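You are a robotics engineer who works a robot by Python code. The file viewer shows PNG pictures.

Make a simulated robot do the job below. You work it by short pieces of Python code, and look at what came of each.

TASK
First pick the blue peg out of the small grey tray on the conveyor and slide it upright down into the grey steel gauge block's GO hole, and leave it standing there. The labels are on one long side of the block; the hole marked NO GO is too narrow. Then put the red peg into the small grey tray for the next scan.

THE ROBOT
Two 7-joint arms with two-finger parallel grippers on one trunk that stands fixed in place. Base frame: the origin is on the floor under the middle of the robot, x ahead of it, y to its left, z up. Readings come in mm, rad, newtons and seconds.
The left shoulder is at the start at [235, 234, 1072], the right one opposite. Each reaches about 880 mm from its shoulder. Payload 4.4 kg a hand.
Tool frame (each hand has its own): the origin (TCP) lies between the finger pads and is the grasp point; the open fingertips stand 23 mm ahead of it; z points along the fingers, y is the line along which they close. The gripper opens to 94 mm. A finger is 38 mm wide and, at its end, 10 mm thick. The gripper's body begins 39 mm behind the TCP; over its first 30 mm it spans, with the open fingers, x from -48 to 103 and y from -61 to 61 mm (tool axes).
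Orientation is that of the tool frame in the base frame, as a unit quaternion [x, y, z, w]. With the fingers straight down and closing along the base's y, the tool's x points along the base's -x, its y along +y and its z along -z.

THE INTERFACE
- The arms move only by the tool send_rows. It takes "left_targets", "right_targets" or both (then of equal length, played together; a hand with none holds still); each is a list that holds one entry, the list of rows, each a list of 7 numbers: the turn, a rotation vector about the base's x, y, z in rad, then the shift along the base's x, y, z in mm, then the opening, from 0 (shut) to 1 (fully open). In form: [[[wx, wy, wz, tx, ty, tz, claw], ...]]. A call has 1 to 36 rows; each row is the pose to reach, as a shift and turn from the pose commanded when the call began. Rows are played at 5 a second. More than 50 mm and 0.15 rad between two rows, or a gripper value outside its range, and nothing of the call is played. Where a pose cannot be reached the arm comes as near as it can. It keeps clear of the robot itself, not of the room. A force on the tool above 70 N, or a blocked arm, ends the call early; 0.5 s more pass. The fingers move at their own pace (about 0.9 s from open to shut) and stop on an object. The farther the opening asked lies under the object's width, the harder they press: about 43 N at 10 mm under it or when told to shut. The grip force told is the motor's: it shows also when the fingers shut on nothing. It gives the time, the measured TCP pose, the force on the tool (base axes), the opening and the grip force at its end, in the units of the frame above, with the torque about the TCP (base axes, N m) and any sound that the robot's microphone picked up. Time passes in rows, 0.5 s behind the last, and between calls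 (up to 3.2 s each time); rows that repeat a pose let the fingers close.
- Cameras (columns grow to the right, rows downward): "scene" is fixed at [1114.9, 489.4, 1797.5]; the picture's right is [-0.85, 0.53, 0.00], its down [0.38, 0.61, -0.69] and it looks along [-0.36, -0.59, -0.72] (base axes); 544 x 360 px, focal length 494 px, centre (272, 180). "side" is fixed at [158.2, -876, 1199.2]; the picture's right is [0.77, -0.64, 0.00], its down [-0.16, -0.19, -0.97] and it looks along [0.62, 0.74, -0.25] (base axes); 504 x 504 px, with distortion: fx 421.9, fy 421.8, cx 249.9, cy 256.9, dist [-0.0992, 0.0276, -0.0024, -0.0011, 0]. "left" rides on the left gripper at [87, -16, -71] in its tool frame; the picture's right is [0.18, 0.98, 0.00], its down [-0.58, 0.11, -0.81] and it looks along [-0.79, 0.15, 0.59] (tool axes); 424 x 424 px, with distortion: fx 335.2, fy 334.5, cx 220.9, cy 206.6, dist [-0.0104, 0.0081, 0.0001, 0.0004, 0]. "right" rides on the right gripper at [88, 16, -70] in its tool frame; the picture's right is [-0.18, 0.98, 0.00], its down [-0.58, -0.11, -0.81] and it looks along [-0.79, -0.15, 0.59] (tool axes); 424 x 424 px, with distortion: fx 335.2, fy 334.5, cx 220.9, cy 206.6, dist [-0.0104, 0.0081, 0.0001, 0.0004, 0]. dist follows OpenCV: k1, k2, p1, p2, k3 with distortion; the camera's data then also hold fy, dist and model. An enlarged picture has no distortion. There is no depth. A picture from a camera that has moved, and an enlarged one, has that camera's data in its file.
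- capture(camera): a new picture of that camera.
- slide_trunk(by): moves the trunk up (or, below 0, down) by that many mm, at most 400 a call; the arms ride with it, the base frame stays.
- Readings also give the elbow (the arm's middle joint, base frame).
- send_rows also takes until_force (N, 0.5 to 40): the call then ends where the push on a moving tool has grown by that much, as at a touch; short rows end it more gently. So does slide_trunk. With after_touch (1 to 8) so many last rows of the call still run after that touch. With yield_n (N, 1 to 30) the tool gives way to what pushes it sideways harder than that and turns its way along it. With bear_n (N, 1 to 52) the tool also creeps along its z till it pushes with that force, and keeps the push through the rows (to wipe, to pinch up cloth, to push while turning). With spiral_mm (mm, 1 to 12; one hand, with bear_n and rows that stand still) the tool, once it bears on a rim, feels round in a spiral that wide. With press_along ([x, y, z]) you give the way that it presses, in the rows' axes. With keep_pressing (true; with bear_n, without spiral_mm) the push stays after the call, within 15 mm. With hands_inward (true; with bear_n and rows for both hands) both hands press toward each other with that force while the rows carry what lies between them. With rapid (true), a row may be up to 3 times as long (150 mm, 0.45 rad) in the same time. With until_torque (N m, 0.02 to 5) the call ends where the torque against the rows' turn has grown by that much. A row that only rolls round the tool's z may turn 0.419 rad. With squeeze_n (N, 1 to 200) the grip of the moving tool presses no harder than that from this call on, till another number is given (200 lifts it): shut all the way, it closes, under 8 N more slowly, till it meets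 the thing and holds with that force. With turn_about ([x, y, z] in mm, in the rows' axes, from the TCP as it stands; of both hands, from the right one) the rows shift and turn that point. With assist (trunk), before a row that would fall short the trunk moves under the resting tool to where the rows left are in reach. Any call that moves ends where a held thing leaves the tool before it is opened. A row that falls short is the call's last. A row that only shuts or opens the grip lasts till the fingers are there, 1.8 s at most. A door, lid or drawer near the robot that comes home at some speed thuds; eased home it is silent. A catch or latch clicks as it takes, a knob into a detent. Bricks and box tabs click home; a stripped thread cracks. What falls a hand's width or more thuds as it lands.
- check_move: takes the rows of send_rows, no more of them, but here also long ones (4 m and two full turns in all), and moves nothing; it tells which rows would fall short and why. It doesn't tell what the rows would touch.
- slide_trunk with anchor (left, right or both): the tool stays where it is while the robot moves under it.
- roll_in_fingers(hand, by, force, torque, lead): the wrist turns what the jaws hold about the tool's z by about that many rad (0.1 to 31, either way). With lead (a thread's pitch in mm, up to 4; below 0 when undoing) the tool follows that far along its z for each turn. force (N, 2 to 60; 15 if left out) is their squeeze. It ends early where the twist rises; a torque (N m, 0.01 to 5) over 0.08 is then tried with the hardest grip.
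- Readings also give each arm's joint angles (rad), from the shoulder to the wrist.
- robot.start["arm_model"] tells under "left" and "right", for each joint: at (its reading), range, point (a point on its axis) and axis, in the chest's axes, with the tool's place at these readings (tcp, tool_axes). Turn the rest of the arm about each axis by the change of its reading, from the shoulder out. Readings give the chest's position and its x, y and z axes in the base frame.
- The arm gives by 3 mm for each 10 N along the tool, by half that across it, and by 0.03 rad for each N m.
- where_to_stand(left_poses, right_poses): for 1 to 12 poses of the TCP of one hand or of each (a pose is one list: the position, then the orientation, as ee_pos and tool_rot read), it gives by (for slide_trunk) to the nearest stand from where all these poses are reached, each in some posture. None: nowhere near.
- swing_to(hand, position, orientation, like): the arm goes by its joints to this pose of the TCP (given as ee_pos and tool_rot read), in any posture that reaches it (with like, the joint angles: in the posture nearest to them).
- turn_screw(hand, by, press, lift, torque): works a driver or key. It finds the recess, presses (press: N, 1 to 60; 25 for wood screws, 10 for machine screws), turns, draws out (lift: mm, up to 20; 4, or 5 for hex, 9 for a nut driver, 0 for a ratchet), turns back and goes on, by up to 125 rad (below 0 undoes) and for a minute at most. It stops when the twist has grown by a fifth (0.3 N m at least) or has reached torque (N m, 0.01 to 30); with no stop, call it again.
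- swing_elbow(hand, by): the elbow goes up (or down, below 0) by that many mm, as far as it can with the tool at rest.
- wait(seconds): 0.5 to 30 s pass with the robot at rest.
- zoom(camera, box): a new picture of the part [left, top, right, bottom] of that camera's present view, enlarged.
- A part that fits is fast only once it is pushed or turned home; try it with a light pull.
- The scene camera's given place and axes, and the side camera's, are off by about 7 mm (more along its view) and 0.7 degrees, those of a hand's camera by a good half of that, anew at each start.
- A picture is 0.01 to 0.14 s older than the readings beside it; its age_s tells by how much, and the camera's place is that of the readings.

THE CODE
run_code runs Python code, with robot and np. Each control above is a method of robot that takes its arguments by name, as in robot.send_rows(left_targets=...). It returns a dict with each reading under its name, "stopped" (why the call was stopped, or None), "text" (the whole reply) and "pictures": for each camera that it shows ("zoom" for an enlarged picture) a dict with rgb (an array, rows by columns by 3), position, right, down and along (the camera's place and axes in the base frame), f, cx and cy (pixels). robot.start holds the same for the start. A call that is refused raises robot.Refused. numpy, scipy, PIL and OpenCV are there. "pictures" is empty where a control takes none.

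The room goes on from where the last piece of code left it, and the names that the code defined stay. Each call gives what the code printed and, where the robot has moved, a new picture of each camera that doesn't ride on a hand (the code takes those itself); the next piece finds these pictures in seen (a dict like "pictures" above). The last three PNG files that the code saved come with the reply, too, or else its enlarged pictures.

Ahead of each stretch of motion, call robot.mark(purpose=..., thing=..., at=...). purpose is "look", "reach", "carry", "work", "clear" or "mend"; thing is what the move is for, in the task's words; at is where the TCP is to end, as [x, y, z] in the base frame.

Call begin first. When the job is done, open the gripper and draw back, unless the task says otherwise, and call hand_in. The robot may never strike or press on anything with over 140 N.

Request:
begin()

```text
The code runs in /workdir/runs/start0.
clock: 0.0
left_ee_pos: [576.0, 62.8, 1162.8]
left_tool_rot: [0.0, 1.0, 0.001, -0.001]
left_force: [-0.1, 0.1, 0.4]
left_torque: [0.03, 0.01, 0.01]
left_width: 93.8
left_finger_force: 0.1
left_joint angles: [2.309, 0.967, -0.845, 1.948, -1.127, 2.011, -1.491]
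left_elbow: [572.6, 368.8, 1167.8]
right_ee_pos: [448.2, -342.9, 1147.7]
right_tool_rot: [0.0, 1.0, 0.0, 0.0]
right_force: [-0.3, -0.9, 0.2]
right_torque: [-0.03, 0.01, -0.01]
right_width: 94.1
right_finger_force: 0.0
right_joint angles: [1.487, 2.463, -0.36, 2.309, 2.447, -1.576, 0.625]
right_elbow: [156.6, -526.6, 1283.4]
trunk travel left (down, up): [-75.0, 313.0]
chest position: [186.5, -0.6, 1066.9]
chest axes: [[0.8014, -0.0002, -0.5981], [0.0002, 1.0, 0.0], [0.5981, -0.0001, 0.8014]]
at 0 s; pictures: scene, side
```

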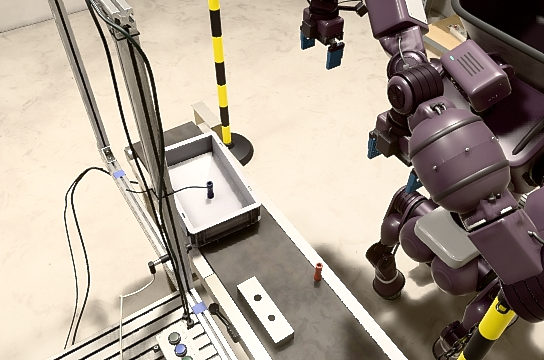

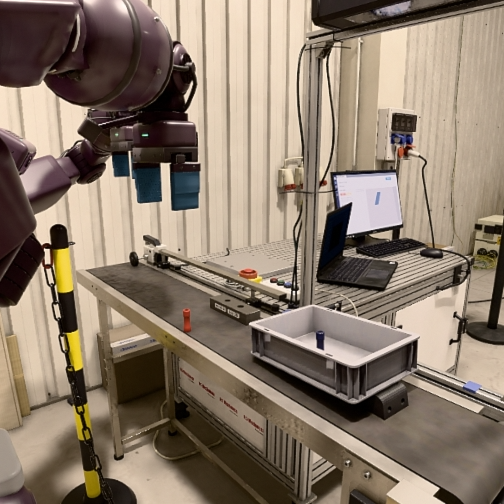

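```python
from PIL import Image
import cv2
print(robot.start.keys())
for k,v in robot.start['pictures'].items():
    print(k,{a:b for a,b in v.items() if a!='rgb'})
def save(p,name):
    Image.fromarray(np.asarray(p['rgb']).astype(np.uint8)).save(name)
Z={}
def zoom(cam,box,name):
    r=robot.zoom(camera=cam,box=box)
    p=r['pictures']['zoom']; Z[name]=p
    save(p,name+'.png'); print(name,p['rgb'].shape,{a:b for a,b in p.items() if a!='rgb'})
    return p
zoom('side',[195,280,275,340],'side_block')
zoom('scene',[225,265,315,355],'scene_block')
zoom('scene',[150,120,280,250],'scene_tray')
```

```text
dict_keys(['stopped', 'text', 'clock', 'left_ee_pos', 'left_tool_rot', 'left_force', 'left_torque', 'left_width', 'left_finger_force', 'left_joint angles', 'left_elbow', 'right_ee_pos', 'right_tool_rot', 'right_force', 'right_torque', 'right_width', 'right_finger_force', 'right_joint angles', 'right_elbow', 'trunk travel left (down, up)', 'chest position', 'chest axes', 'pictures', 'arm_model'])
scene {'position': array([1114.9,  489.4, 1797.5]), 'right': array([-0.851 ,  0.5252,  0.    ]), 'down': array([ 0.3779,  0.6123, -0.6945]), 'along': array([-0.3647, -0.591 , -0.7195]), 'f': 494.5, 'cx': 272.0, 'cy': 180.0, 'age_s': 0.043}
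right {'position': array([ 359.3, -326.4, 1217.2]), 'right': array([1.852e-01, 9.827e-01, 8.000e-04]), 'down': array([ 0.5816, -0.1102,  0.8059]), 'along': array([ 0.7921, -0.1488, -0.5921]), 'f': 335.2, 'cx': 220.9, 'cy': 206.6, 'fy': 334.5, 'dist': array([-0.0104,  0.0081,  0.0001,  0.0004,  0.    ]), 'model': 'radial', 'age_s': 0.039}
left {'position': array([ 488.5,   45.4, 1233.5]), 'right': array([-1.844e-01,  9.829e-01,  2.000e-04]), 'down': array([0.5805, 0.1087, 0.807 ]), 'along': array([ 0.7931,  0.1489, -0.5905]), 'f': 335.2, 'cx': 220.9, 'cy': 206.6, 'fy': 334.5, 'dist': array([-0.0104,  0.0081,  0.0001,  0.0004,  0.    ]), 'model': 'radial', 'age_s': 0.041}
side {'position': array([ 158.2, -876. , 1199.2]), 'right': array([ 0.7652, -0.6438,  0.    ]), 'down': array([-0.1606, -0.1908, -0.9684]), 'along': array([ 0.6235,  0.741 , -0.2494]), 'f': 421.9, 'cx': 249.9, 'cy': 256.9, 'fy': 421.8, 'dist': array([-0.0992,  0.0276, -0.0024, -0.0011,  0.    ]), 'model': 'radial', 'age_s': 0.015}
side_block (504, 504, 3) {'position': array([ 158.2, -876. , 1199.2]), 'right': array([ 0.7652, -0.6438,  0.    ]), 'down': array([-0.1606, -0.1908, -0.9684]), 'along': array([ 0.6235,  0.741 , -0.2494]), 'f': 2643.4, 'cx': 345.8, 'cy': -82.7, 'age_s': 0.015}
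scene_block (360, 544, 3) {'position': array([1114.9,  489.4, 1797.5]), 'right': array([-0.851 ,  0.5252,  0.    ]), 'down': array([ 0.3779,  0.6123, -0.6945]), 'along': array([-0.3647, -0.591 , -0.7195]), 'f': 1978.2, 'cx': 280.0, 'cy': -340.0, 'age_s': 0.043}
scene_tray (360, 544, 3) {'position': array([1114.9,  489.4, 1797.5]), 'right': array([-0.851 ,  0.5252,  0.    ]), 'down': array([ 0.3779,  0.6123, -0.6945]), 'along': array([-0.3647, -0.591 , -0.7195]), 'f': 1369.5, 'cx': 429.8, 'cy': 166.2, 'age_s': 0.043}
at 0 s; pictures: side_block.png, scene_block.png, scene_tray.png
```

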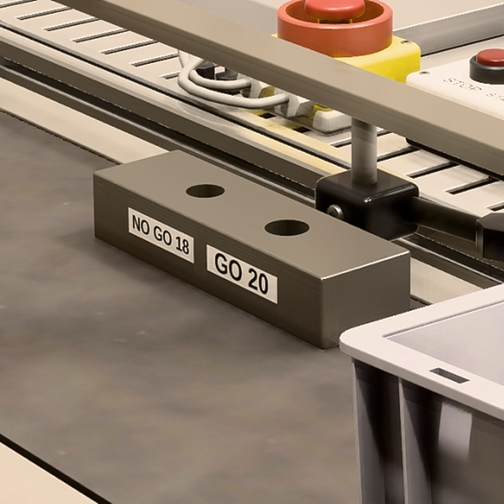

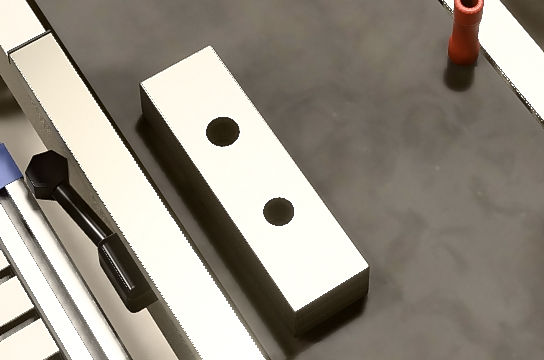

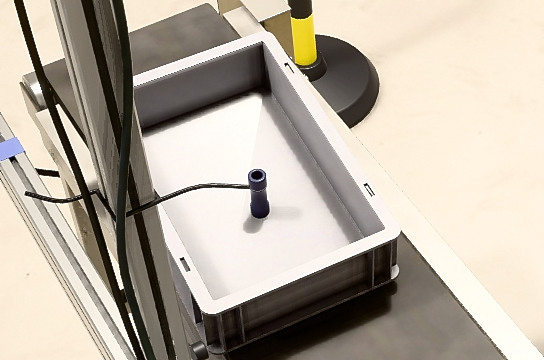

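```python
zoom('side',[290,310,350,370],'side_blue')
zoom('scene',[180,170,240,210],'scene_blue')
zoom('side',[157,290,217,350],'side_red')
```

```text
side_blue (504, 504, 3) {'position': array([ 158.2, -876. , 1199.2]), 'right': array([ 0.7652, -0.6438,  0.    ]), 'down': array([-0.1606, -0.1908, -0.9684]), 'along': array([ 0.6235,  0.741 , -0.2494]), 'f': 3448.4, 'cx': -328.1, 'cy': -435.6, 'age_s': 0.015}
scene_blue (360, 544, 3) {'position': array([1114.9,  489.4, 1797.5]), 'right': array([-0.851 ,  0.5252,  0.    ]), 'down': array([ 0.3779,  0.6123, -0.6945]), 'along': array([-0.3647, -0.591 , -0.7195]), 'f': 4450.9, 'cx': 830.0, 'cy': 90.0, 'age_s': 0.043}
side_red (504, 504, 3) {'position': array([ 158.2, -876. , 1199.2]), 'right': array([ 0.7652, -0.6438,  0.    ]), 'down': array([-0.1606, -0.1908, -0.9684]), 'along': array([ 0.6235,  0.741 , -0.2494]), 'f': 3487.9, 'cx': 775.8, 'cy': -274.5, 'age_s': 0.015}
at 0 s; pictures: side_blue.png, scene_blue.png, side_red.png
```

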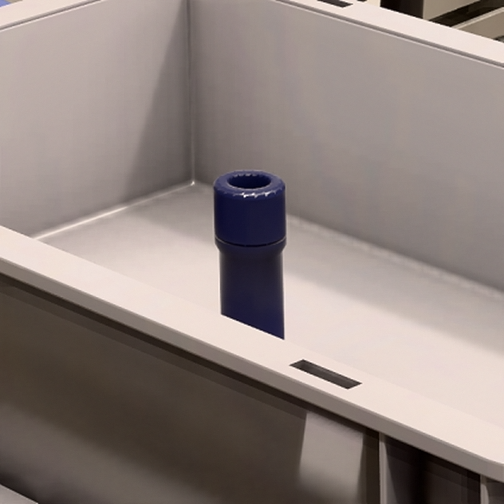

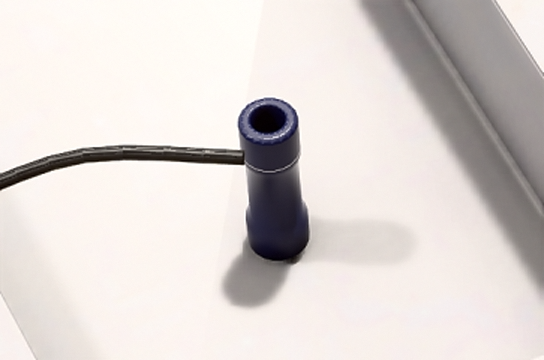

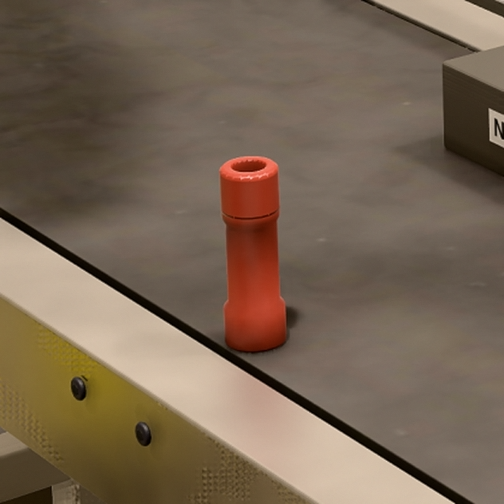

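```python
zoom('scene',[288,252,348,292],'scene_red')
save(robot.start['pictures']['left'],'l0.png');save(robot.start['pictures']['right'],'r0.png')
```

```text
scene_red (360, 544, 3) {'position': array([1114.9,  489.4, 1797.5]), 'right': array([-0.851 ,  0.5252,  0.    ]), 'down': array([ 0.3779,  0.6123, -0.6945]), 'along': array([-0.3647, -0.591 , -0.7195]), 'f': 4450.9, 'cx': -142.0, 'cy': -648.0, 'age_s': 0.043}
at 0 s; pictures: scene_red.png, l0.png, r0.png
```

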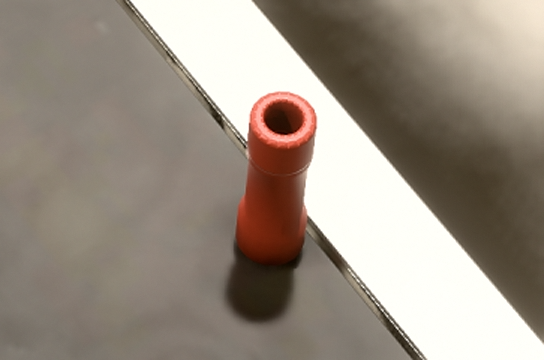

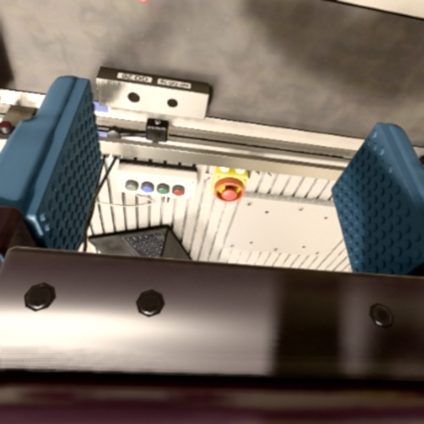

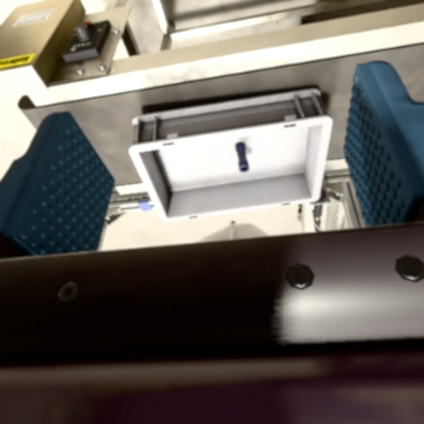

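```python
zoom('right',[205,120,285,200],'r_blue')
zoom('left',[90,35,220,165],'l_block')
zoom('right',[115,50,345,280],'r_tray')
def ray(p,u,v):
    if 'dist' in p and p.get('dist') is not None:
        K=np.array([[p['f'],0,p['cx']],[0,p.get('fy',p['f']),p['cy']],[0,0,1]])
        x,y=cv2.undistortPoints(np.array([[[u,v]]],float),K,np.array(p['dist']))[0,0]
    else:
        x,y=(u-p['cx'])/p['f'],(v-p['cy'])/p['f']
    d=np.array(p['along'])+x*np.array(p['right'])+y*np.array(p['down'])
    return np.array(p['position'],float),d/np.linalg.norm(d)
def tri(*obs):
    A=np.zeros((3,3));b=np.zeros(3);rs=[]
    for p,u,v in obs:
        if isinstance(p,str):p=Z[p]
        o,d=ray(p,u,v);M=np.eye(3)-np.outer(d,d);A+=M;b+=M@o;rs.append((o,M))
    X=np.linalg.solve(A,b)
    return X.round(1),[round(float(np.linalg.norm(M@(X-o))),1) for o,M in rs]
def onz(p,u,v,z):
    if isinstance(p,str):p=Z[p]
    o,d=ray(p,u,v);return (o+d*(z-o[2])/d[2]).round(1)
def proj(p,X):
    if isinstance(p,str):p=Z[p]
    d=np.array(X,float)-p['position'];z=d@p['along']
    return np.array([p['cx']+p['f']*(d@p['right'])/z,p['cy']+p['f']*(d@p['down'])/z]).round(1)
print('blue top',tri(('side_blue',249,182),('scene_blue',268,120)))
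print('red top',tri(('side_red',249,165),('scene_red',283,118)))
print('red bot',tri(('side_red',255,340),('scene_red',270,242)))
print('GO',tri(('side_block',287,227.5),('scene_block',222.5,131.5)))
print('NOGO',tri(('side_block',205,191),('scene_block',278.5,211.5)))
print('c',tri(('side_block',323,279),('scene_block',210,45)))
print('c',tri(('side_block',410,254),('scene_block',140,83)))
print('c',tri(('side_block',93,171),('scene_block',369,267)))
print('c',tri(('side_block',179,150),('scene_block',296,311)))
```

```text
r_blue (424, 424, 3) {'position': array([ 359.3, -326.4, 1217.2]), 'right': array([1.852e-01, 9.827e-01, 8.000e-04]), 'down': array([ 0.5816, -0.1102,  0.8059]), 'along': array([ 0.7921, -0.1488, -0.5921]), 'f': 1770.2, 'cx': 84.5, 'cy': 458.8, 'age_s': 0.039}
l_block (424, 424, 3) {'position': array([ 488.5,   45.4, 1233.5]), 'right': array([-1.844e-01,  9.829e-01,  2.000e-04]), 'down': array([0.5805, 0.1087, 0.807 ]), 'along': array([ 0.7931,  0.1489, -0.5905]), 'f': 1085.6, 'cx': 426.2, 'cy': 558.8, 'age_s': 0.041}
r_tray (424, 424, 3) {'position': array([ 359.3, -326.4, 1217.2]), 'right': array([1.852e-01, 9.827e-01, 8.000e-04]), 'down': array([ 0.5816, -0.1102,  0.8059]), 'along': array([ 0.7921, -0.1488, -0.5921]), 'f': 615.1, 'cx': 195.3, 'cy': 288.7, 'age_s': 0.039}
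blue top (array([ 775.9, -369.3,  841. ]), [4.4, 4.4])
red top (array([667.7, -23.3, 810.6]), [1.0, 1.0])
red bot (array([668.2, -22. , 753.2]), [1.0, 1.0])
GO (array([829.3, -38. , 784.2]), [0.6, 0.6])
NOGO (array([829. ,  21.6, 784.1]), [1.5, 1.5])
c (array([805.3, -92.3, 783.8]), [0.0, 0.0])
c (array([853.3, -92.1, 782.4]), [0.0, 0.0])
c (array([804.8,  75.9, 784.3]), [2.2, 2.2])
c (array([852.8,  75.6, 783.5]), [2.9, 2.9])
at 0 s; pictures: r_blue.png, l_block.png, r_tray.png
```

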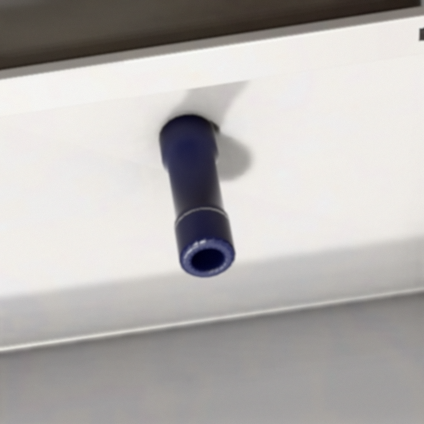

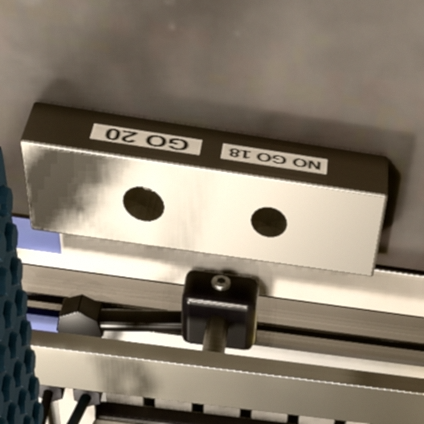

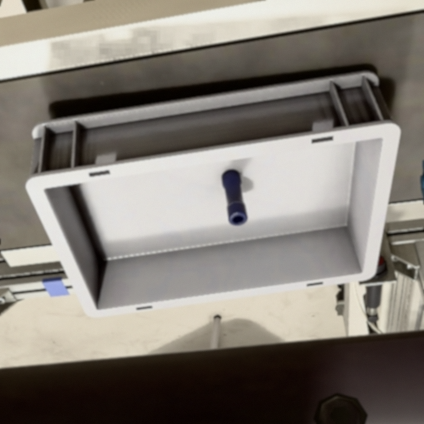

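```python
zoom('side',[240,250,430,440],'side_tray')
print('blue top',tri(('side_blue',249,182),('scene_blue',268,120),('r_blue',207,258)))
print('blue top',tri(('side_blue',249,182),('r_blue',207,258)))
print('blue top',tri(('scene_blue',268,120),('r_blue',207,258)))
print('blue bot',tri(('scene_blue',278,238),('r_blue',188,133)))
print('GO',tri(('side_block',287,227.5),('scene_block',222.5,131.5),('l_block',143.5,203.5)))
print('NOGO',tri(('side_block',205,191),('scene_block',278.5,211.5),('l_block',268.5,222)))
zoom('side',[180,180,420,420],'side_mid')
zoom('scene',[60,0,400,225],'scene_mid')
```

```text
side_tray (504, 504, 3) {'position': array([ 158.2, -876. , 1199.2]), 'right': array([ 0.7652, -0.6438,  0.    ]), 'down': array([-0.1606, -0.1908, -0.9684]), 'along': array([ 0.6235,  0.741 , -0.2494]), 'f': 1074.8, 'cx': 25.8, 'cy': 17.4, 'age_s': 0.015}
blue top (array([ 774.8, -367.7,  838.9]), [2.1, 7.0, 5.4])
blue top (array([ 772.7, -365. ,  837.5]), [2.0, 2.0])
blue top (array([ 775.8, -369.2,  837.4]), [6.1, 6.1])
blue bot (array([ 775.4, -373.5,  780.8]), [6.5, 6.5])
GO (array([830.8, -34. , 784.3]), [2.4, 3.6, 4.4])
NOGO (array([830.3,  25.9, 784.4]), [3.4, 3.6, 4.7])
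side_mid (504, 504, 3) {'position': array([ 158.2, -876. , 1199.2]), 'right': array([ 0.7652, -0.6438,  0.    ]), 'down': array([-0.1606, -0.1908, -0.9684]), 'along': array([ 0.6235,  0.741 , -0.2494]), 'f': 860.0, 'cx': 145.0, 'cy': 159.3, 'age_s': 0.015}
scene_mid (360, 544, 3) {'position': array([1114.9,  489.4, 1797.5]), 'right': array([-0.851 ,  0.5252,  0.    ]), 'down': array([ 0.3779,  0.6123, -0.6945]), 'along': array([-0.3647, -0.591 , -0.7195]), 'f': 791.3, 'cx': 339.2, 'cy': 288.0, 'age_s': 0.043}
at 0 s; pictures: side_tray.png, side_mid.png, scene_mid.png
```

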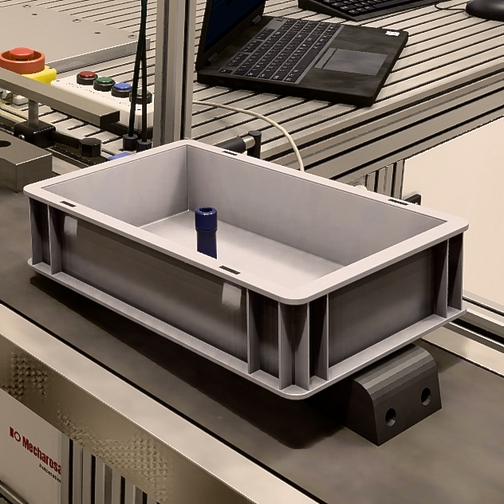

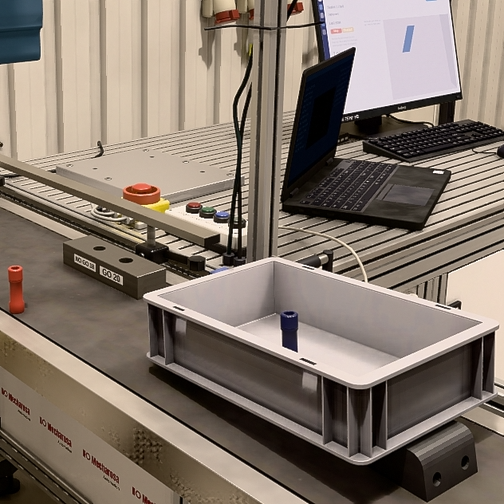

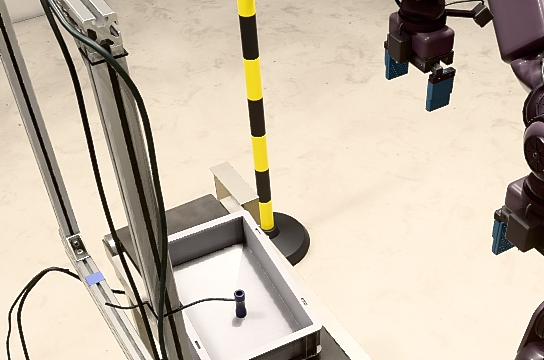

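```python
from scipy.optimize import least_squares
from scipy.spatial.transform import Rotation as Rot
camof={}
for n in Z: camof[n]='side' if n.startswith('side') else 'scene' if n.startswith('scene') else 'right' if n.startswith('r_') else 'left'
OBS={
'slot_np':[('side_tray',68,203),('scene_tray',369,190),('r_tray',322,140)],
'slot_nm':[('side_tray',229,269),('scene_tray',290,68),('r_tray',99,174)],
'slot_fp':[('side_tray',229,152),('scene_tray',185,265),('r_tray',315,284)],
'slot_fm':[('side_tray',397,201),('r_tray',144,308)],
'blue_top':[('side_blue',249,182),('scene_blue',268,120),('r_blue',207,258)],
'blue_bot':[('scene_blue',278,238),('r_blue',188,133)],
'red_top':[('side_red',249,165),('scene_red',283,118)],
'red_bot':[('side_red',255,340),('scene_red',270,242)],
'GO':[('side_block',287,227.5),('scene_block',222.5,131.5),('l_block',143.5,203.5)],
'NOGO':[('side_block',205,191),('scene_block',278.5,211.5),('l_block',268.5,222)],
'c_nm':[('side_block',323,279),('scene_block',210,45),('l_block',22,141)],
'c_fm':[('side_block',410,254),('scene_block',140,83),('l_block',33,229)],
'c_np':[('side_block',93,171),('scene_block',369,267),('l_block',386,195)],
'c_fp':[('side_block',179,150),('scene_block',296,311),('l_block',373,275)],
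}
def corr(p,c):
    # c: 6 params in camera axes (right, down, along): shift, rotation
    B=np.array([p['right'],p['down'],p['along']],float).T
    U,_,Vt=np.linalg.svd(B);B=U@Vt
    q=dict(p);q['position']=np.array(p['position'],float)+B@c[:3]
    B2=B@Rot.from_rotvec(c[3:]).as_matrix()
    q['right'],q['down'],q['along']=B2.T
    return q
def projf(p,X):
    d=np.array(X,float)-p['position'];z=d@p['along']
    return np.array([p['cx']+p['f']*(d@p['right'])/z,p['cy']+p['f']*(d@p['down'])/z])
CAMS=['scene','side','left','right']
def bundle(OBS,extra=None,sig=1.0,verbose=True):
    names=list(OBS)
    X0=np.array([tri(*OBS[n])[0] if len(OBS[n])>1 else INIT[n] for n in names])
    def f(x):
        C={c:x[6*i:6*i+6] for i,c in enumerate(CAMS)}
        P=dict(zip(names,x[24:].reshape(-1,3)))
        r=[]
        for c in CAMS:
            s=1 if c in('scene','side') else .55
            r+=list(C[c][:3]/(np.array([4,4,7])*s))+list(C[c][3:]/(np.radians(.45)*s))
        for n in names:
            for im,u,v in OBS[n]:
                r+=list((projf(corr(Z[im],C[camof[im]]),P[n])-[u,v])/sig)
        if extra: r+=list(extra(P,C))
        return np.array(r)
    s=least_squares(f,np.r_[np.zeros(24),X0.ravel()],x_scale='jac',loss='soft_l1',f_scale=2)
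    C={c:s.x[6*i:6*i+6] for i,c in enumerate(CAMS)};P=dict(zip(names,s.x[24:].reshape(-1,3)))
    cov=np.linalg.inv(s.jac.T@s.jac);sd=np.sqrt(np.diag(cov))[24:].reshape(-1,3)
    if verbose:
        for c in CAMS:print(c,C[c][:3].round(1),np.degrees(C[c][3:]).round(2))
        for n,d in zip(names,sd):print(n,P[n].round(1),d.round(1),[ (projf(corr(Z[im],C[camof[im]]),P[n])-[u,v]).round(1).tolist() for im,u,v in OBS[n]])
    return P,C
P,C=bundle(OBS)
```

```text
scene [-0.1 -0.5  2.4] [-0.3   0.5   0.54]
side [  1.1  -1.1 -10.3] [ 0.09 -0.56 -0.43]
left [ 0.1 -1.6  0.2] [ 0.22 -0.1   0.42]
right [1.3 1.2 0.8] [-0.18  0.19 -0.17]
slot_np [ 691.3 -285.9  842.6] [2.9 2.4 3.2] [[0.2, -0.1], [0.0, -0.0], [0.0, -0.2]]
slot_nm [ 680.3 -461.3  858.6] [2.9 2.8 3.1] [[-0.2, 0.1], [-0.2, -0.0], [-0.1, 0.1]]
slot_fp [ 878.3 -295.6  843.4] [3.5 2.7 3.3] [[0.3, -0.1], [-0.3, -0.4], [0.7, -0.7]]
slot_fm [ 866.3 -471.9  860. ] [3.8 3.1 3.4] [[0.0, -0.1], [0.0, -0.1]]
blue_top [ 771.4 -361.7  840.5] [3.1 2.6 3.2] [[0.1, 0.1], [-0.0, -0.2], [0.3, -0.1]]
blue_bot [ 771.4 -365.9  784. ] [3.2 2.7 3.5] [[0.5, 0.4], [-0.4, 0.5]]
red_top [663.6 -13.  808.6] [3.  2.3 3.6] [[0.2, 0.0], [0.2, -0.0]]
red_bot [664.  -12.  750.4] [3.1 2.4 3.9] [[-0.3, -0.0], [-0.3, 0.0]]
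GO [825.2 -29.1 784.2] [3.4 2.4 3.7] [[0.2, 0.3], [0.3, -0.3], [0.2, 0.3]]
NOGO [825.   30.7 784.1] [3.4 2.4 3.8] [[0.5, -0.1], [0.2, -0.2], [0.3, -0.2]]
c_nm [801.5 -83.1 783.3] [3.2 2.3 3.6] [[-0.4, 0.1], [-0.2, 0.2], [-0.3, 0.2]]
c_fm [849.7 -83.2 782.9] [3.4 2.4 3.6] [[0.2, -0.8], [-0.5, 0.2], [0.2, -1.3]]
c_np [800.6  85.1 783.6] [3.4 2.5 3.8] [[0.4, 0.5], [0.6, -0.4], [0.3, 0.5]]
c_fp [848.8  85.  783.6] [3.6 2.5 3.9] [[-1.3, -0.0], [-0.6, 0.4], [-0.8, 0.2]]
at 0 s; pictures: none, as the robot has not moved
```

```python
def Q(n): return corr(Z[n],C[camof[n]])
print('tie end',tri((Q('side_mid'),205,30),(Q('scene_blue'),243,157)))
zoom('side',[130,0,400,330],'side_post');camof['side_post']='side'
zoom('scene',[90,150,330,360],'scene_post');camof['scene_post']='scene'
zoom('left',[0,0,300,260],'l_wide');camof['l_wide']='left'
```

```text
tie end (array([ 872.4, -125.3, 1097.5]), [1.1, 1.1])
side_post (504, 504, 3) {'position': array([ 158.2, -876. , 1199.2]), 'right': array([ 0.7652, -0.6438,  0.    ]), 'down': array([-0.1606, -0.1908, -0.9684]), 'along': array([ 0.6235,  0.741 , -0.2494]), 'f': 620.7, 'cx': 227.8, 'cy': 394.2, 'age_s': 0.015}
scene_post (360, 544, 3) {'position': array([1114.9,  489.4, 1797.5]), 'right': array([-0.851 ,  0.5252,  0.    ]), 'down': array([ 0.3779,  0.6123, -0.6945]), 'along': array([-0.3647, -0.591 , -0.7195]), 'f': 847.8, 'cx': 378.3, 'cy': 51.4, 'age_s': 0.043}
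l_wide (424, 424, 3) {'position': array([ 488.5,   45.4, 1233.5]), 'right': array([-1.844e-01,  9.829e-01,  2.000e-04]), 'down': array([0.5805, 0.1087, 0.807 ]), 'along': array([ 0.7931,  0.1489, -0.5905]), 'f': 471.9, 'cx': 312.3, 'cy': 314.0, 'age_s': 0.041}
at 0 s; pictures: side_post.png, scene_post.png, l_wide.png
```

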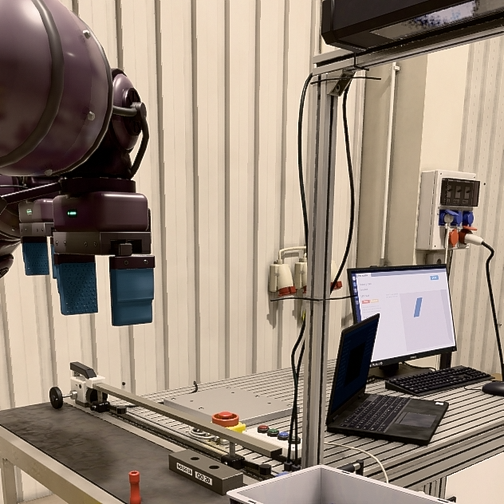

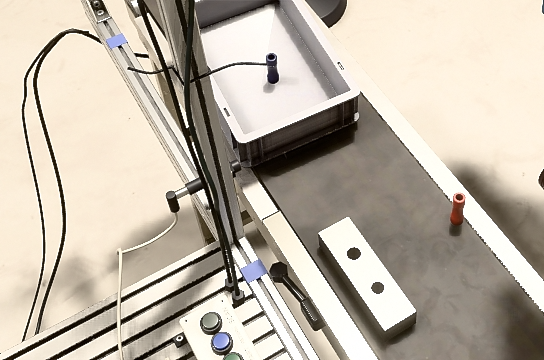

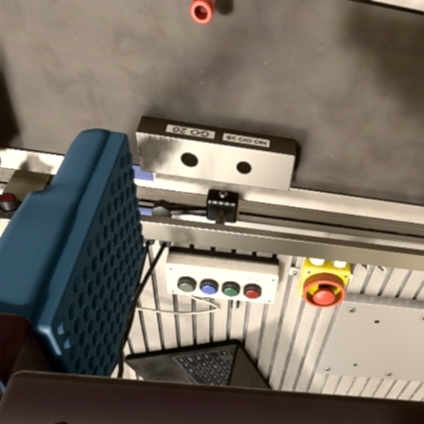

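```python
from scipy.interpolate import CubicSpline
from scipy.spatial.transform import Slerp
print('rail block screw',tri((Q('side_block'),337,213),(Q('l_block'),221,283)))
OBS['red_top'].append(('l_wide',201.5,10))
P,C=bundle(OBS,verbose=False)
for k in P: print(k,P[k].round(1))
R0=Rot.from_quat([0,1,0,0])
cmd={'p':np.array(robot.start['right_ee_pos'],float),'R':Rot.from_quat(robot.start['right_tool_rot']),'g':1.0}
def bez(pts,n=400):
    pts=np.array(pts,float);t=np.linspace(0,1,n)[:,None,None];a=np.repeat(pts[None],n,0)
    while a.shape[1]>1:a=a[:,:-1]*(1-t)+a[:,1:]*t
    return a[:,0]
def plan(curve,R1=None,g1=None,vmax=40,n=None,rwin=(0,1),gwin=(0,1)):
    curve=np.array(curve,float);s=np.r_[0,np.cumsum(np.linalg.norm(np.diff(curve,axis=0),axis=1))];L=s[-1]
    R1=cmd['R'] if R1 is None else R1; g1=cmd['g'] if g1 is None else g1
    if n is None:n=max(3,int(np.ceil(L*1.5/vmax)))
    w=(R1*cmd['R'].inv()).as_rotvec();rows=[]
    sm=lambda x:(lambda y:y*y*(3-2*y))(np.clip(x,0,1))
    for i in range(1,n+1):
        u=sm(i/n);p=np.array([np.interp(u*L,s,curve[:,k]) for k in range(3)])
        a=sm((i/n-rwin[0])/(rwin[1]-rwin[0]));b=sm((i/n-gwin[0])/(gwin[1]-gwin[0]))
        rows.append([*(w*a),*(p-cmd['p']),cmd['g']+(g1-cmd['g'])*b])
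    return [[float(v) for v in r] for r in rows]
def commit(row):
    cmd['p']=cmd['p']+np.array(row[3:6]);cmd['R']=Rot.from_rotvec(row[:3])*cmd['R'];cmd['g']=row[6]
last=dict(robot.start)
def show(r):
    for k in('stopped','clock','right_ee_pos','right_tool_rot','right_force','right_torque','right_width','right_finger_force','right_elbow','chest position','left_ee_pos'):print(k,r.get(k))
def go(rows,**kw):
    global last
    r=robot.send_rows(right_targets=[rows],**kw);last=r
    if r['stopped'] is None:commit(rows[-1])
    print(r['text']);return r
nb=np.array([0,0.090,0.996]);nb/=np.linalg.norm(nb)
Rt=Rot.from_rotvec([-np.arcsin(nb[1]),0,0])*R0
def row_to(p,R,g=0.5):return [float(v) for v in [*(R*cmd['R'].inv()).as_rotvec(),*(np.array(p)-cmd['p']),g]]
way=[row_to(P['blue_top']+60*nb,Rt),row_to(P['blue_top']+4*nb,Rt),row_to(P['blue_top']+110*nb,Rt),row_to([780,-130,940],R0),row_to([825,-29,870],R0),row_to([825,-29,812],R0),row_to([825,-29,880],R0),row_to([664,-13,880],R0),row_to([664,-13,808],R0),row_to([664,-13,940],R0),row_to(P['blue_top']+110*nb,Rt),row_to(P['blue_top']+4*nb,Rt)]
print(robot.check_move(right_targets=[way])['text'])
```

```text
rail block screw (array([882.7,   7.2, 766.4]), [0.5, 0.5])
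slot_np [ 691.4 -285.7  842.1]
slot_nm [ 680.3 -461.2  858.3]
slot_fp [ 878.7 -295.4  843.3]
slot_fm [ 866.6 -471.9  860.1]
blue_top [ 771.6 -361.5  840.2]
blue_bot [ 771.6 -365.8  783.6]
red_top [663.5 -12.8 807.5]
red_bot [664.  -11.7 749.3]
GO [825.5 -28.8 783.5]
NOGO [825.3  31.  783.3]
c_nm [801.9 -82.8 782.7]
c_fm [850.1 -82.8 782.3]
c_np [800.8  85.3 782.8]
c_fp [849.1  85.3 782.7]
every row is in reach
at 0 s; pictures: scene, side
```

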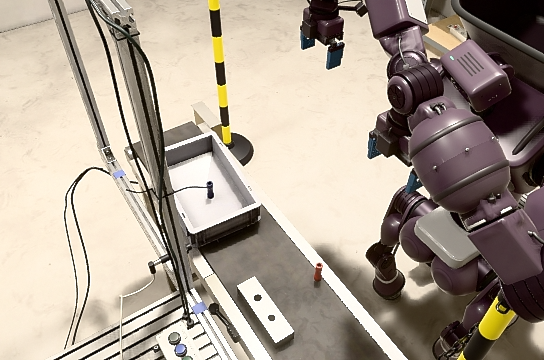

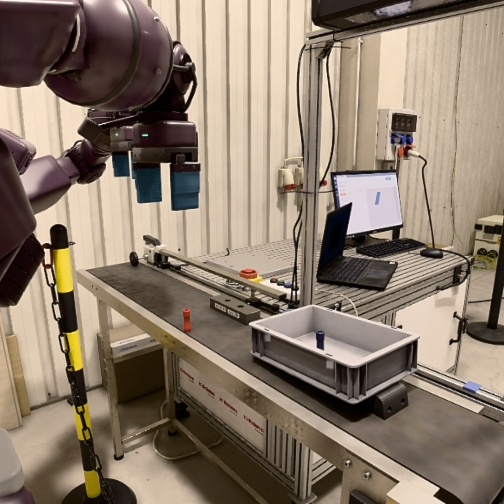

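```python
pre=P['blue_top']+55*nb
robot.mark(purpose='reach',thing='blue peg',at=[float(v) for v in P['blue_top']+4*nb])
rows=plan(bez([cmd['p'],[620,-348,1110],pre+110*nb,pre]),Rt,0.5,vmax=45)
print(len(rows))
r=go(rows)
def cap(cam,name):
    p=robot.capture(camera=cam)['pictures'][cam];save(p,name+'.png');return p
p=cap('right','r1');print({a:b for a,b in p.items() if a!='rgb'});print(projf(p,P['blue_top']),projf(p,P['blue_bot']))
```

```text
15
clock: 4.4
left_ee_pos: [575.6, 62.9, 1163.1]
left_tool_rot: [0.0, 1.0, 0.001, -0.001]
left_force: [-0.3, 0.0, -0.7]
left_torque: [-0.01, 0.03, 0.01]
left_width: 93.8
left_finger_force: 0.0
left_joint angles: [2.311, 0.963, -0.84, 1.948, -1.127, 2.014, -1.487]
left_elbow: [573.2, 374.3, 1165.3]
right_ee_pos: [770.0, -356.1, 897.7]
right_tool_rot: [0.001, 0.999, -0.047, 0.001]
right_force: [0.3, 0.6, -0.4]
right_torque: [-0.02, -0.02, 0.01]
right_width: 46.8
right_finger_force: 0.1
right_joint angles: [-0.557, 2.506, 0.88, 1.438, 2.0, -1.171, 0.506]
right_elbow: [474.9, -459.2, 1191.9]
right joints allow a turn about the tool's z of: [2.443, -3.491]
trunk travel left (down, up): [-75.0, 313.0]
chest position: [185.0, -0.3, 1064.3]
chest axes: [[0.8, 0.0, -0.6], [0.0, 1.0, 0.0], [0.6, 0.0, 0.8]]
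{'position': array([ 681.4, -333. ,  963.4]), 'right': array([ 0.1847,  0.9786, -0.0905]), 'down': array([ 0.5805, -0.0343,  0.8136]), 'along': array([ 0.793 , -0.2028, -0.5744]), 'f': 335.2, 'cx': 220.9, 'cy': 206.6, 'fy': 334.5, 'dist': array([-0.0104,  0.0081,  0.0001,  0.0004,  0.    ]), 'model': 'radial', 'age_s': 0.026}
[220.64365505 100.44252208] [222.45919775  35.26322887]
at 4 s; pictures: scene, side, r1.png
```

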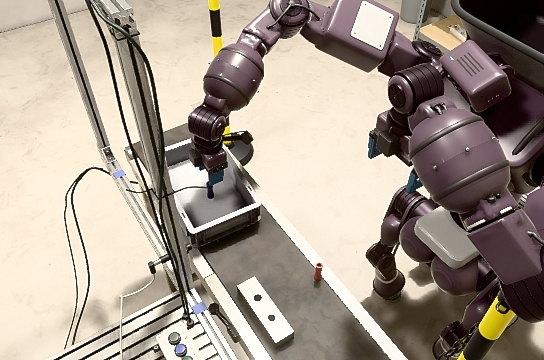

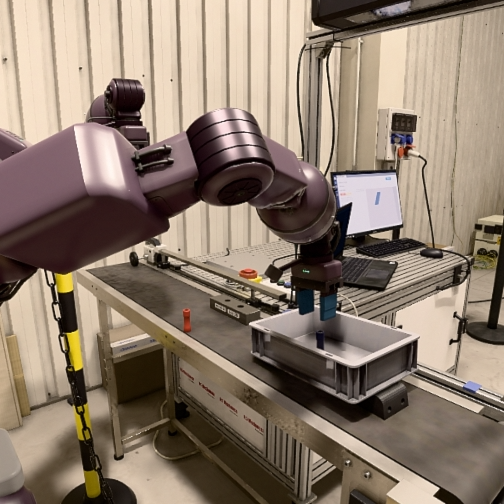

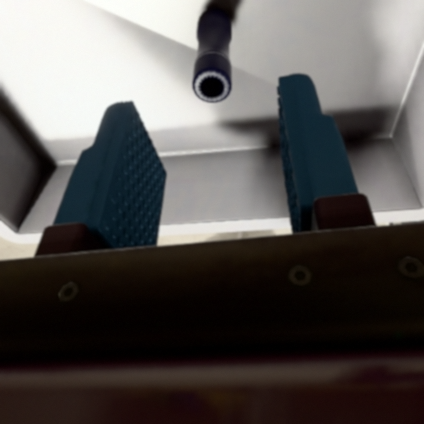

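```python
def zoomc(cam,box,name):
    camof[name]=cam;return zoom(cam,box,name)
zoomc('right',[155,0,275,120],'r1_blue')
zoomc('side',[280,280,360,360],'side1')
zoomc('scene',[170,150,250,210],'scene1')
w=robot.capture(camera='right');print(w['text'])
```

```text
r1_blue (424, 424, 3) {'position': array([ 681.4, -333. ,  963.4]), 'right': array([ 0.1847,  0.9786, -0.0905]), 'down': array([ 0.5805, -0.0343,  0.8136]), 'along': array([ 0.793 , -0.2028, -0.5744]), 'f': 1176.0, 'cx': 232.9, 'cy': 728.7, 'age_s': 0.026}
side1 (504, 504, 3) {'position': array([ 158.2, -876. , 1199.2]), 'right': array([ 0.7652, -0.6438,  0.    ]), 'down': array([-0.1606, -0.1908, -0.9684]), 'along': array([ 0.6235,  0.741 , -0.2494]), 'f': 2603.8, 'cx': -186.1, 'cy': -142.7, 'age_s': 0.037}
scene1 (360, 544, 3) {'position': array([1114.9,  489.4, 1797.5]), 'right': array([-0.851 ,  0.5252,  0.    ]), 'down': array([ 0.3779,  0.6123, -0.6945]), 'along': array([-0.3647, -0.591 , -0.7195]), 'f': 2967.3, 'cx': 644.0, 'cy': 180.0, 'age_s': 0.031}
taken
at 4 s; pictures: r1_blue.png, side1.png, scene1.png
```

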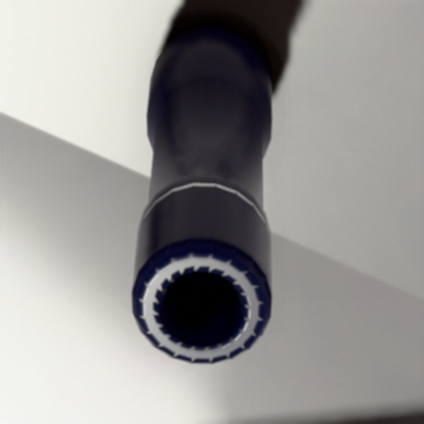

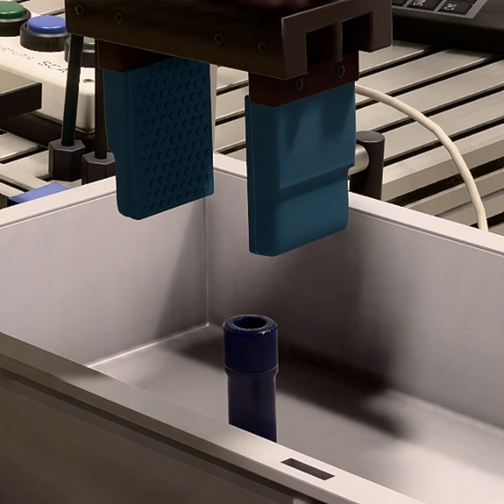

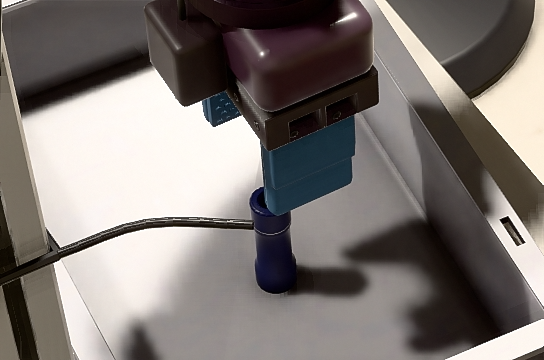

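```python
OBS['blue_top']+= [('r1_blue',202,307.5),('side1',250,323)]
P,C=bundle(OBS)
def pose(r,h='right'):return np.array(r[h+'_ee_pos'],float),Rot.from_quat(r[h+'_tool_rot'])
POSE={}
POSE[1]=(*pose(last),last['right_width'])
def overlay(name,k,out,scale=2):
    p0,R,w=POSE[k];q=Q(name);im=cv2.resize(np.asarray(Z[name]['rgb']).astype(np.uint8),None,fx=scale,fy=scale,interpolation=cv2.INTER_CUBIC)
    im=(255*(im/255.)**0.6).astype(np.uint8)
    for s in(-1,1):
        pts=[(19,s*w/2,-25),(19,s*w/2,23),(-19,s*w/2,23),(-19,s*w/2,-25)]
        uv=np.array([projf(q,p0+R.apply(x)) for x in pts])*scale
        cv2.polylines(im,[uv.round().astype(np.int32)],False,(255,0,0),1,cv2.LINE_AA)
    Image.fromarray(im).save(out)
zoomc('right',[80,40,330,290],'r1_f')
overlay('r1_f',1,'o1.png');overlay('side1',1,'o2.png');overlay('scene1',1,'o3.png')
```

```text
scene [ 0.6 -1.1  7. ] [-0.23  0.61  0.52]
side [ -1.3  -1.5 -10.5] [ 0.   -0.56 -0.31]
left [-1.1 -2.   0.3] [ 0.57 -0.1   0.39]
right [2.3 2.3 1.8] [ 0.24 -0.01 -0.22]
slot_np [ 687.3 -286.6  843. ] [2.6 2.2 3.3] [[0.4, -0.4], [-0.3, -0.1], [0.2, -0.7]]
slot_nm [ 676.4 -461.1  858.9] [2.7 2.6 3.2] [[-0.2, -0.3], [-0.5, 0.3], [-0.4, -0.3]]
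slot_fp [ 873.4 -296.6  843. ] [3.  2.4 3.4] [[0.5, 0.2], [-0.1, -0.5], [0.9, -0.4]]
slot_fm [ 861.6 -472.   859.5] [3.4 2.8 3.4] [[-0.1, 0.2], [-0.0, 0.2]]
blue_top [ 766.8 -362.2  840.6] [2.7 2.3 3.3] [[0.2, -0.2], [0.1, -0.3], [0.1, -0.3], [0.1, 0.2], [-0.2, 0.5]]
blue_bot [ 766.8 -366.5  784.2] [2.8 2.4 3.6] [[0.4, 0.3], [-0.4, 0.4]]
red_top [659.6 -14.3 808.8] [2.6 2.1 3.6] [[-0.2, 0.2], [0.4, 0.1], [-1.3, 1.5]]
red_bot [659.9 -13.3 750.9] [2.8 2.2 3.9] [[-0.4, -0.0], [-0.4, 0.0]]
GO [820.8 -30.5 784.2] [2.9 2.1 3.8] [[0.3, 0.1], [0.3, -0.2], [0.2, 0.1]]
NOGO [820.6  29.1 784.1] [3.  2.2 3.9] [[0.6, -0.1], [0.2, -0.3], [0.5, -0.3]]
c_nm [797.2 -84.3 783.5] [2.8 2.1 3.7] [[-0.2, -0.3], [-0.3, 0.5], [-0.3, -0.3]]
c_fm [845.2 -84.3 782.9] [3.  2.1 3.8] [[0.3, -0.9], [-0.5, 0.5], [-0.0, -1.4]]
c_np [796.3  83.3 783.7] [3.  2.3 3.9] [[0.6, 0.5], [0.5, -0.7], [0.7, 0.4]]
c_fp [844.3  83.2 783.5] [3.1 2.3 4. ] [[-1.1, 0.2], [-0.6, 0.2], [-0.5, 0.4]]
r1_f (424, 424, 3) {'position': array([ 681.4, -333. ,  963.4]), 'right': array([ 0.1847,  0.9786, -0.0905]), 'down': array([ 0.5805, -0.0343,  0.8136]), 'along': array([ 0.793 , -0.2028, -0.5744]), 'f': 565.7, 'cx': 239.0, 'cy': 282.6, 'age_s': 0.026}
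at 4 s; pictures: o1.png, o2.png, o3.png
```

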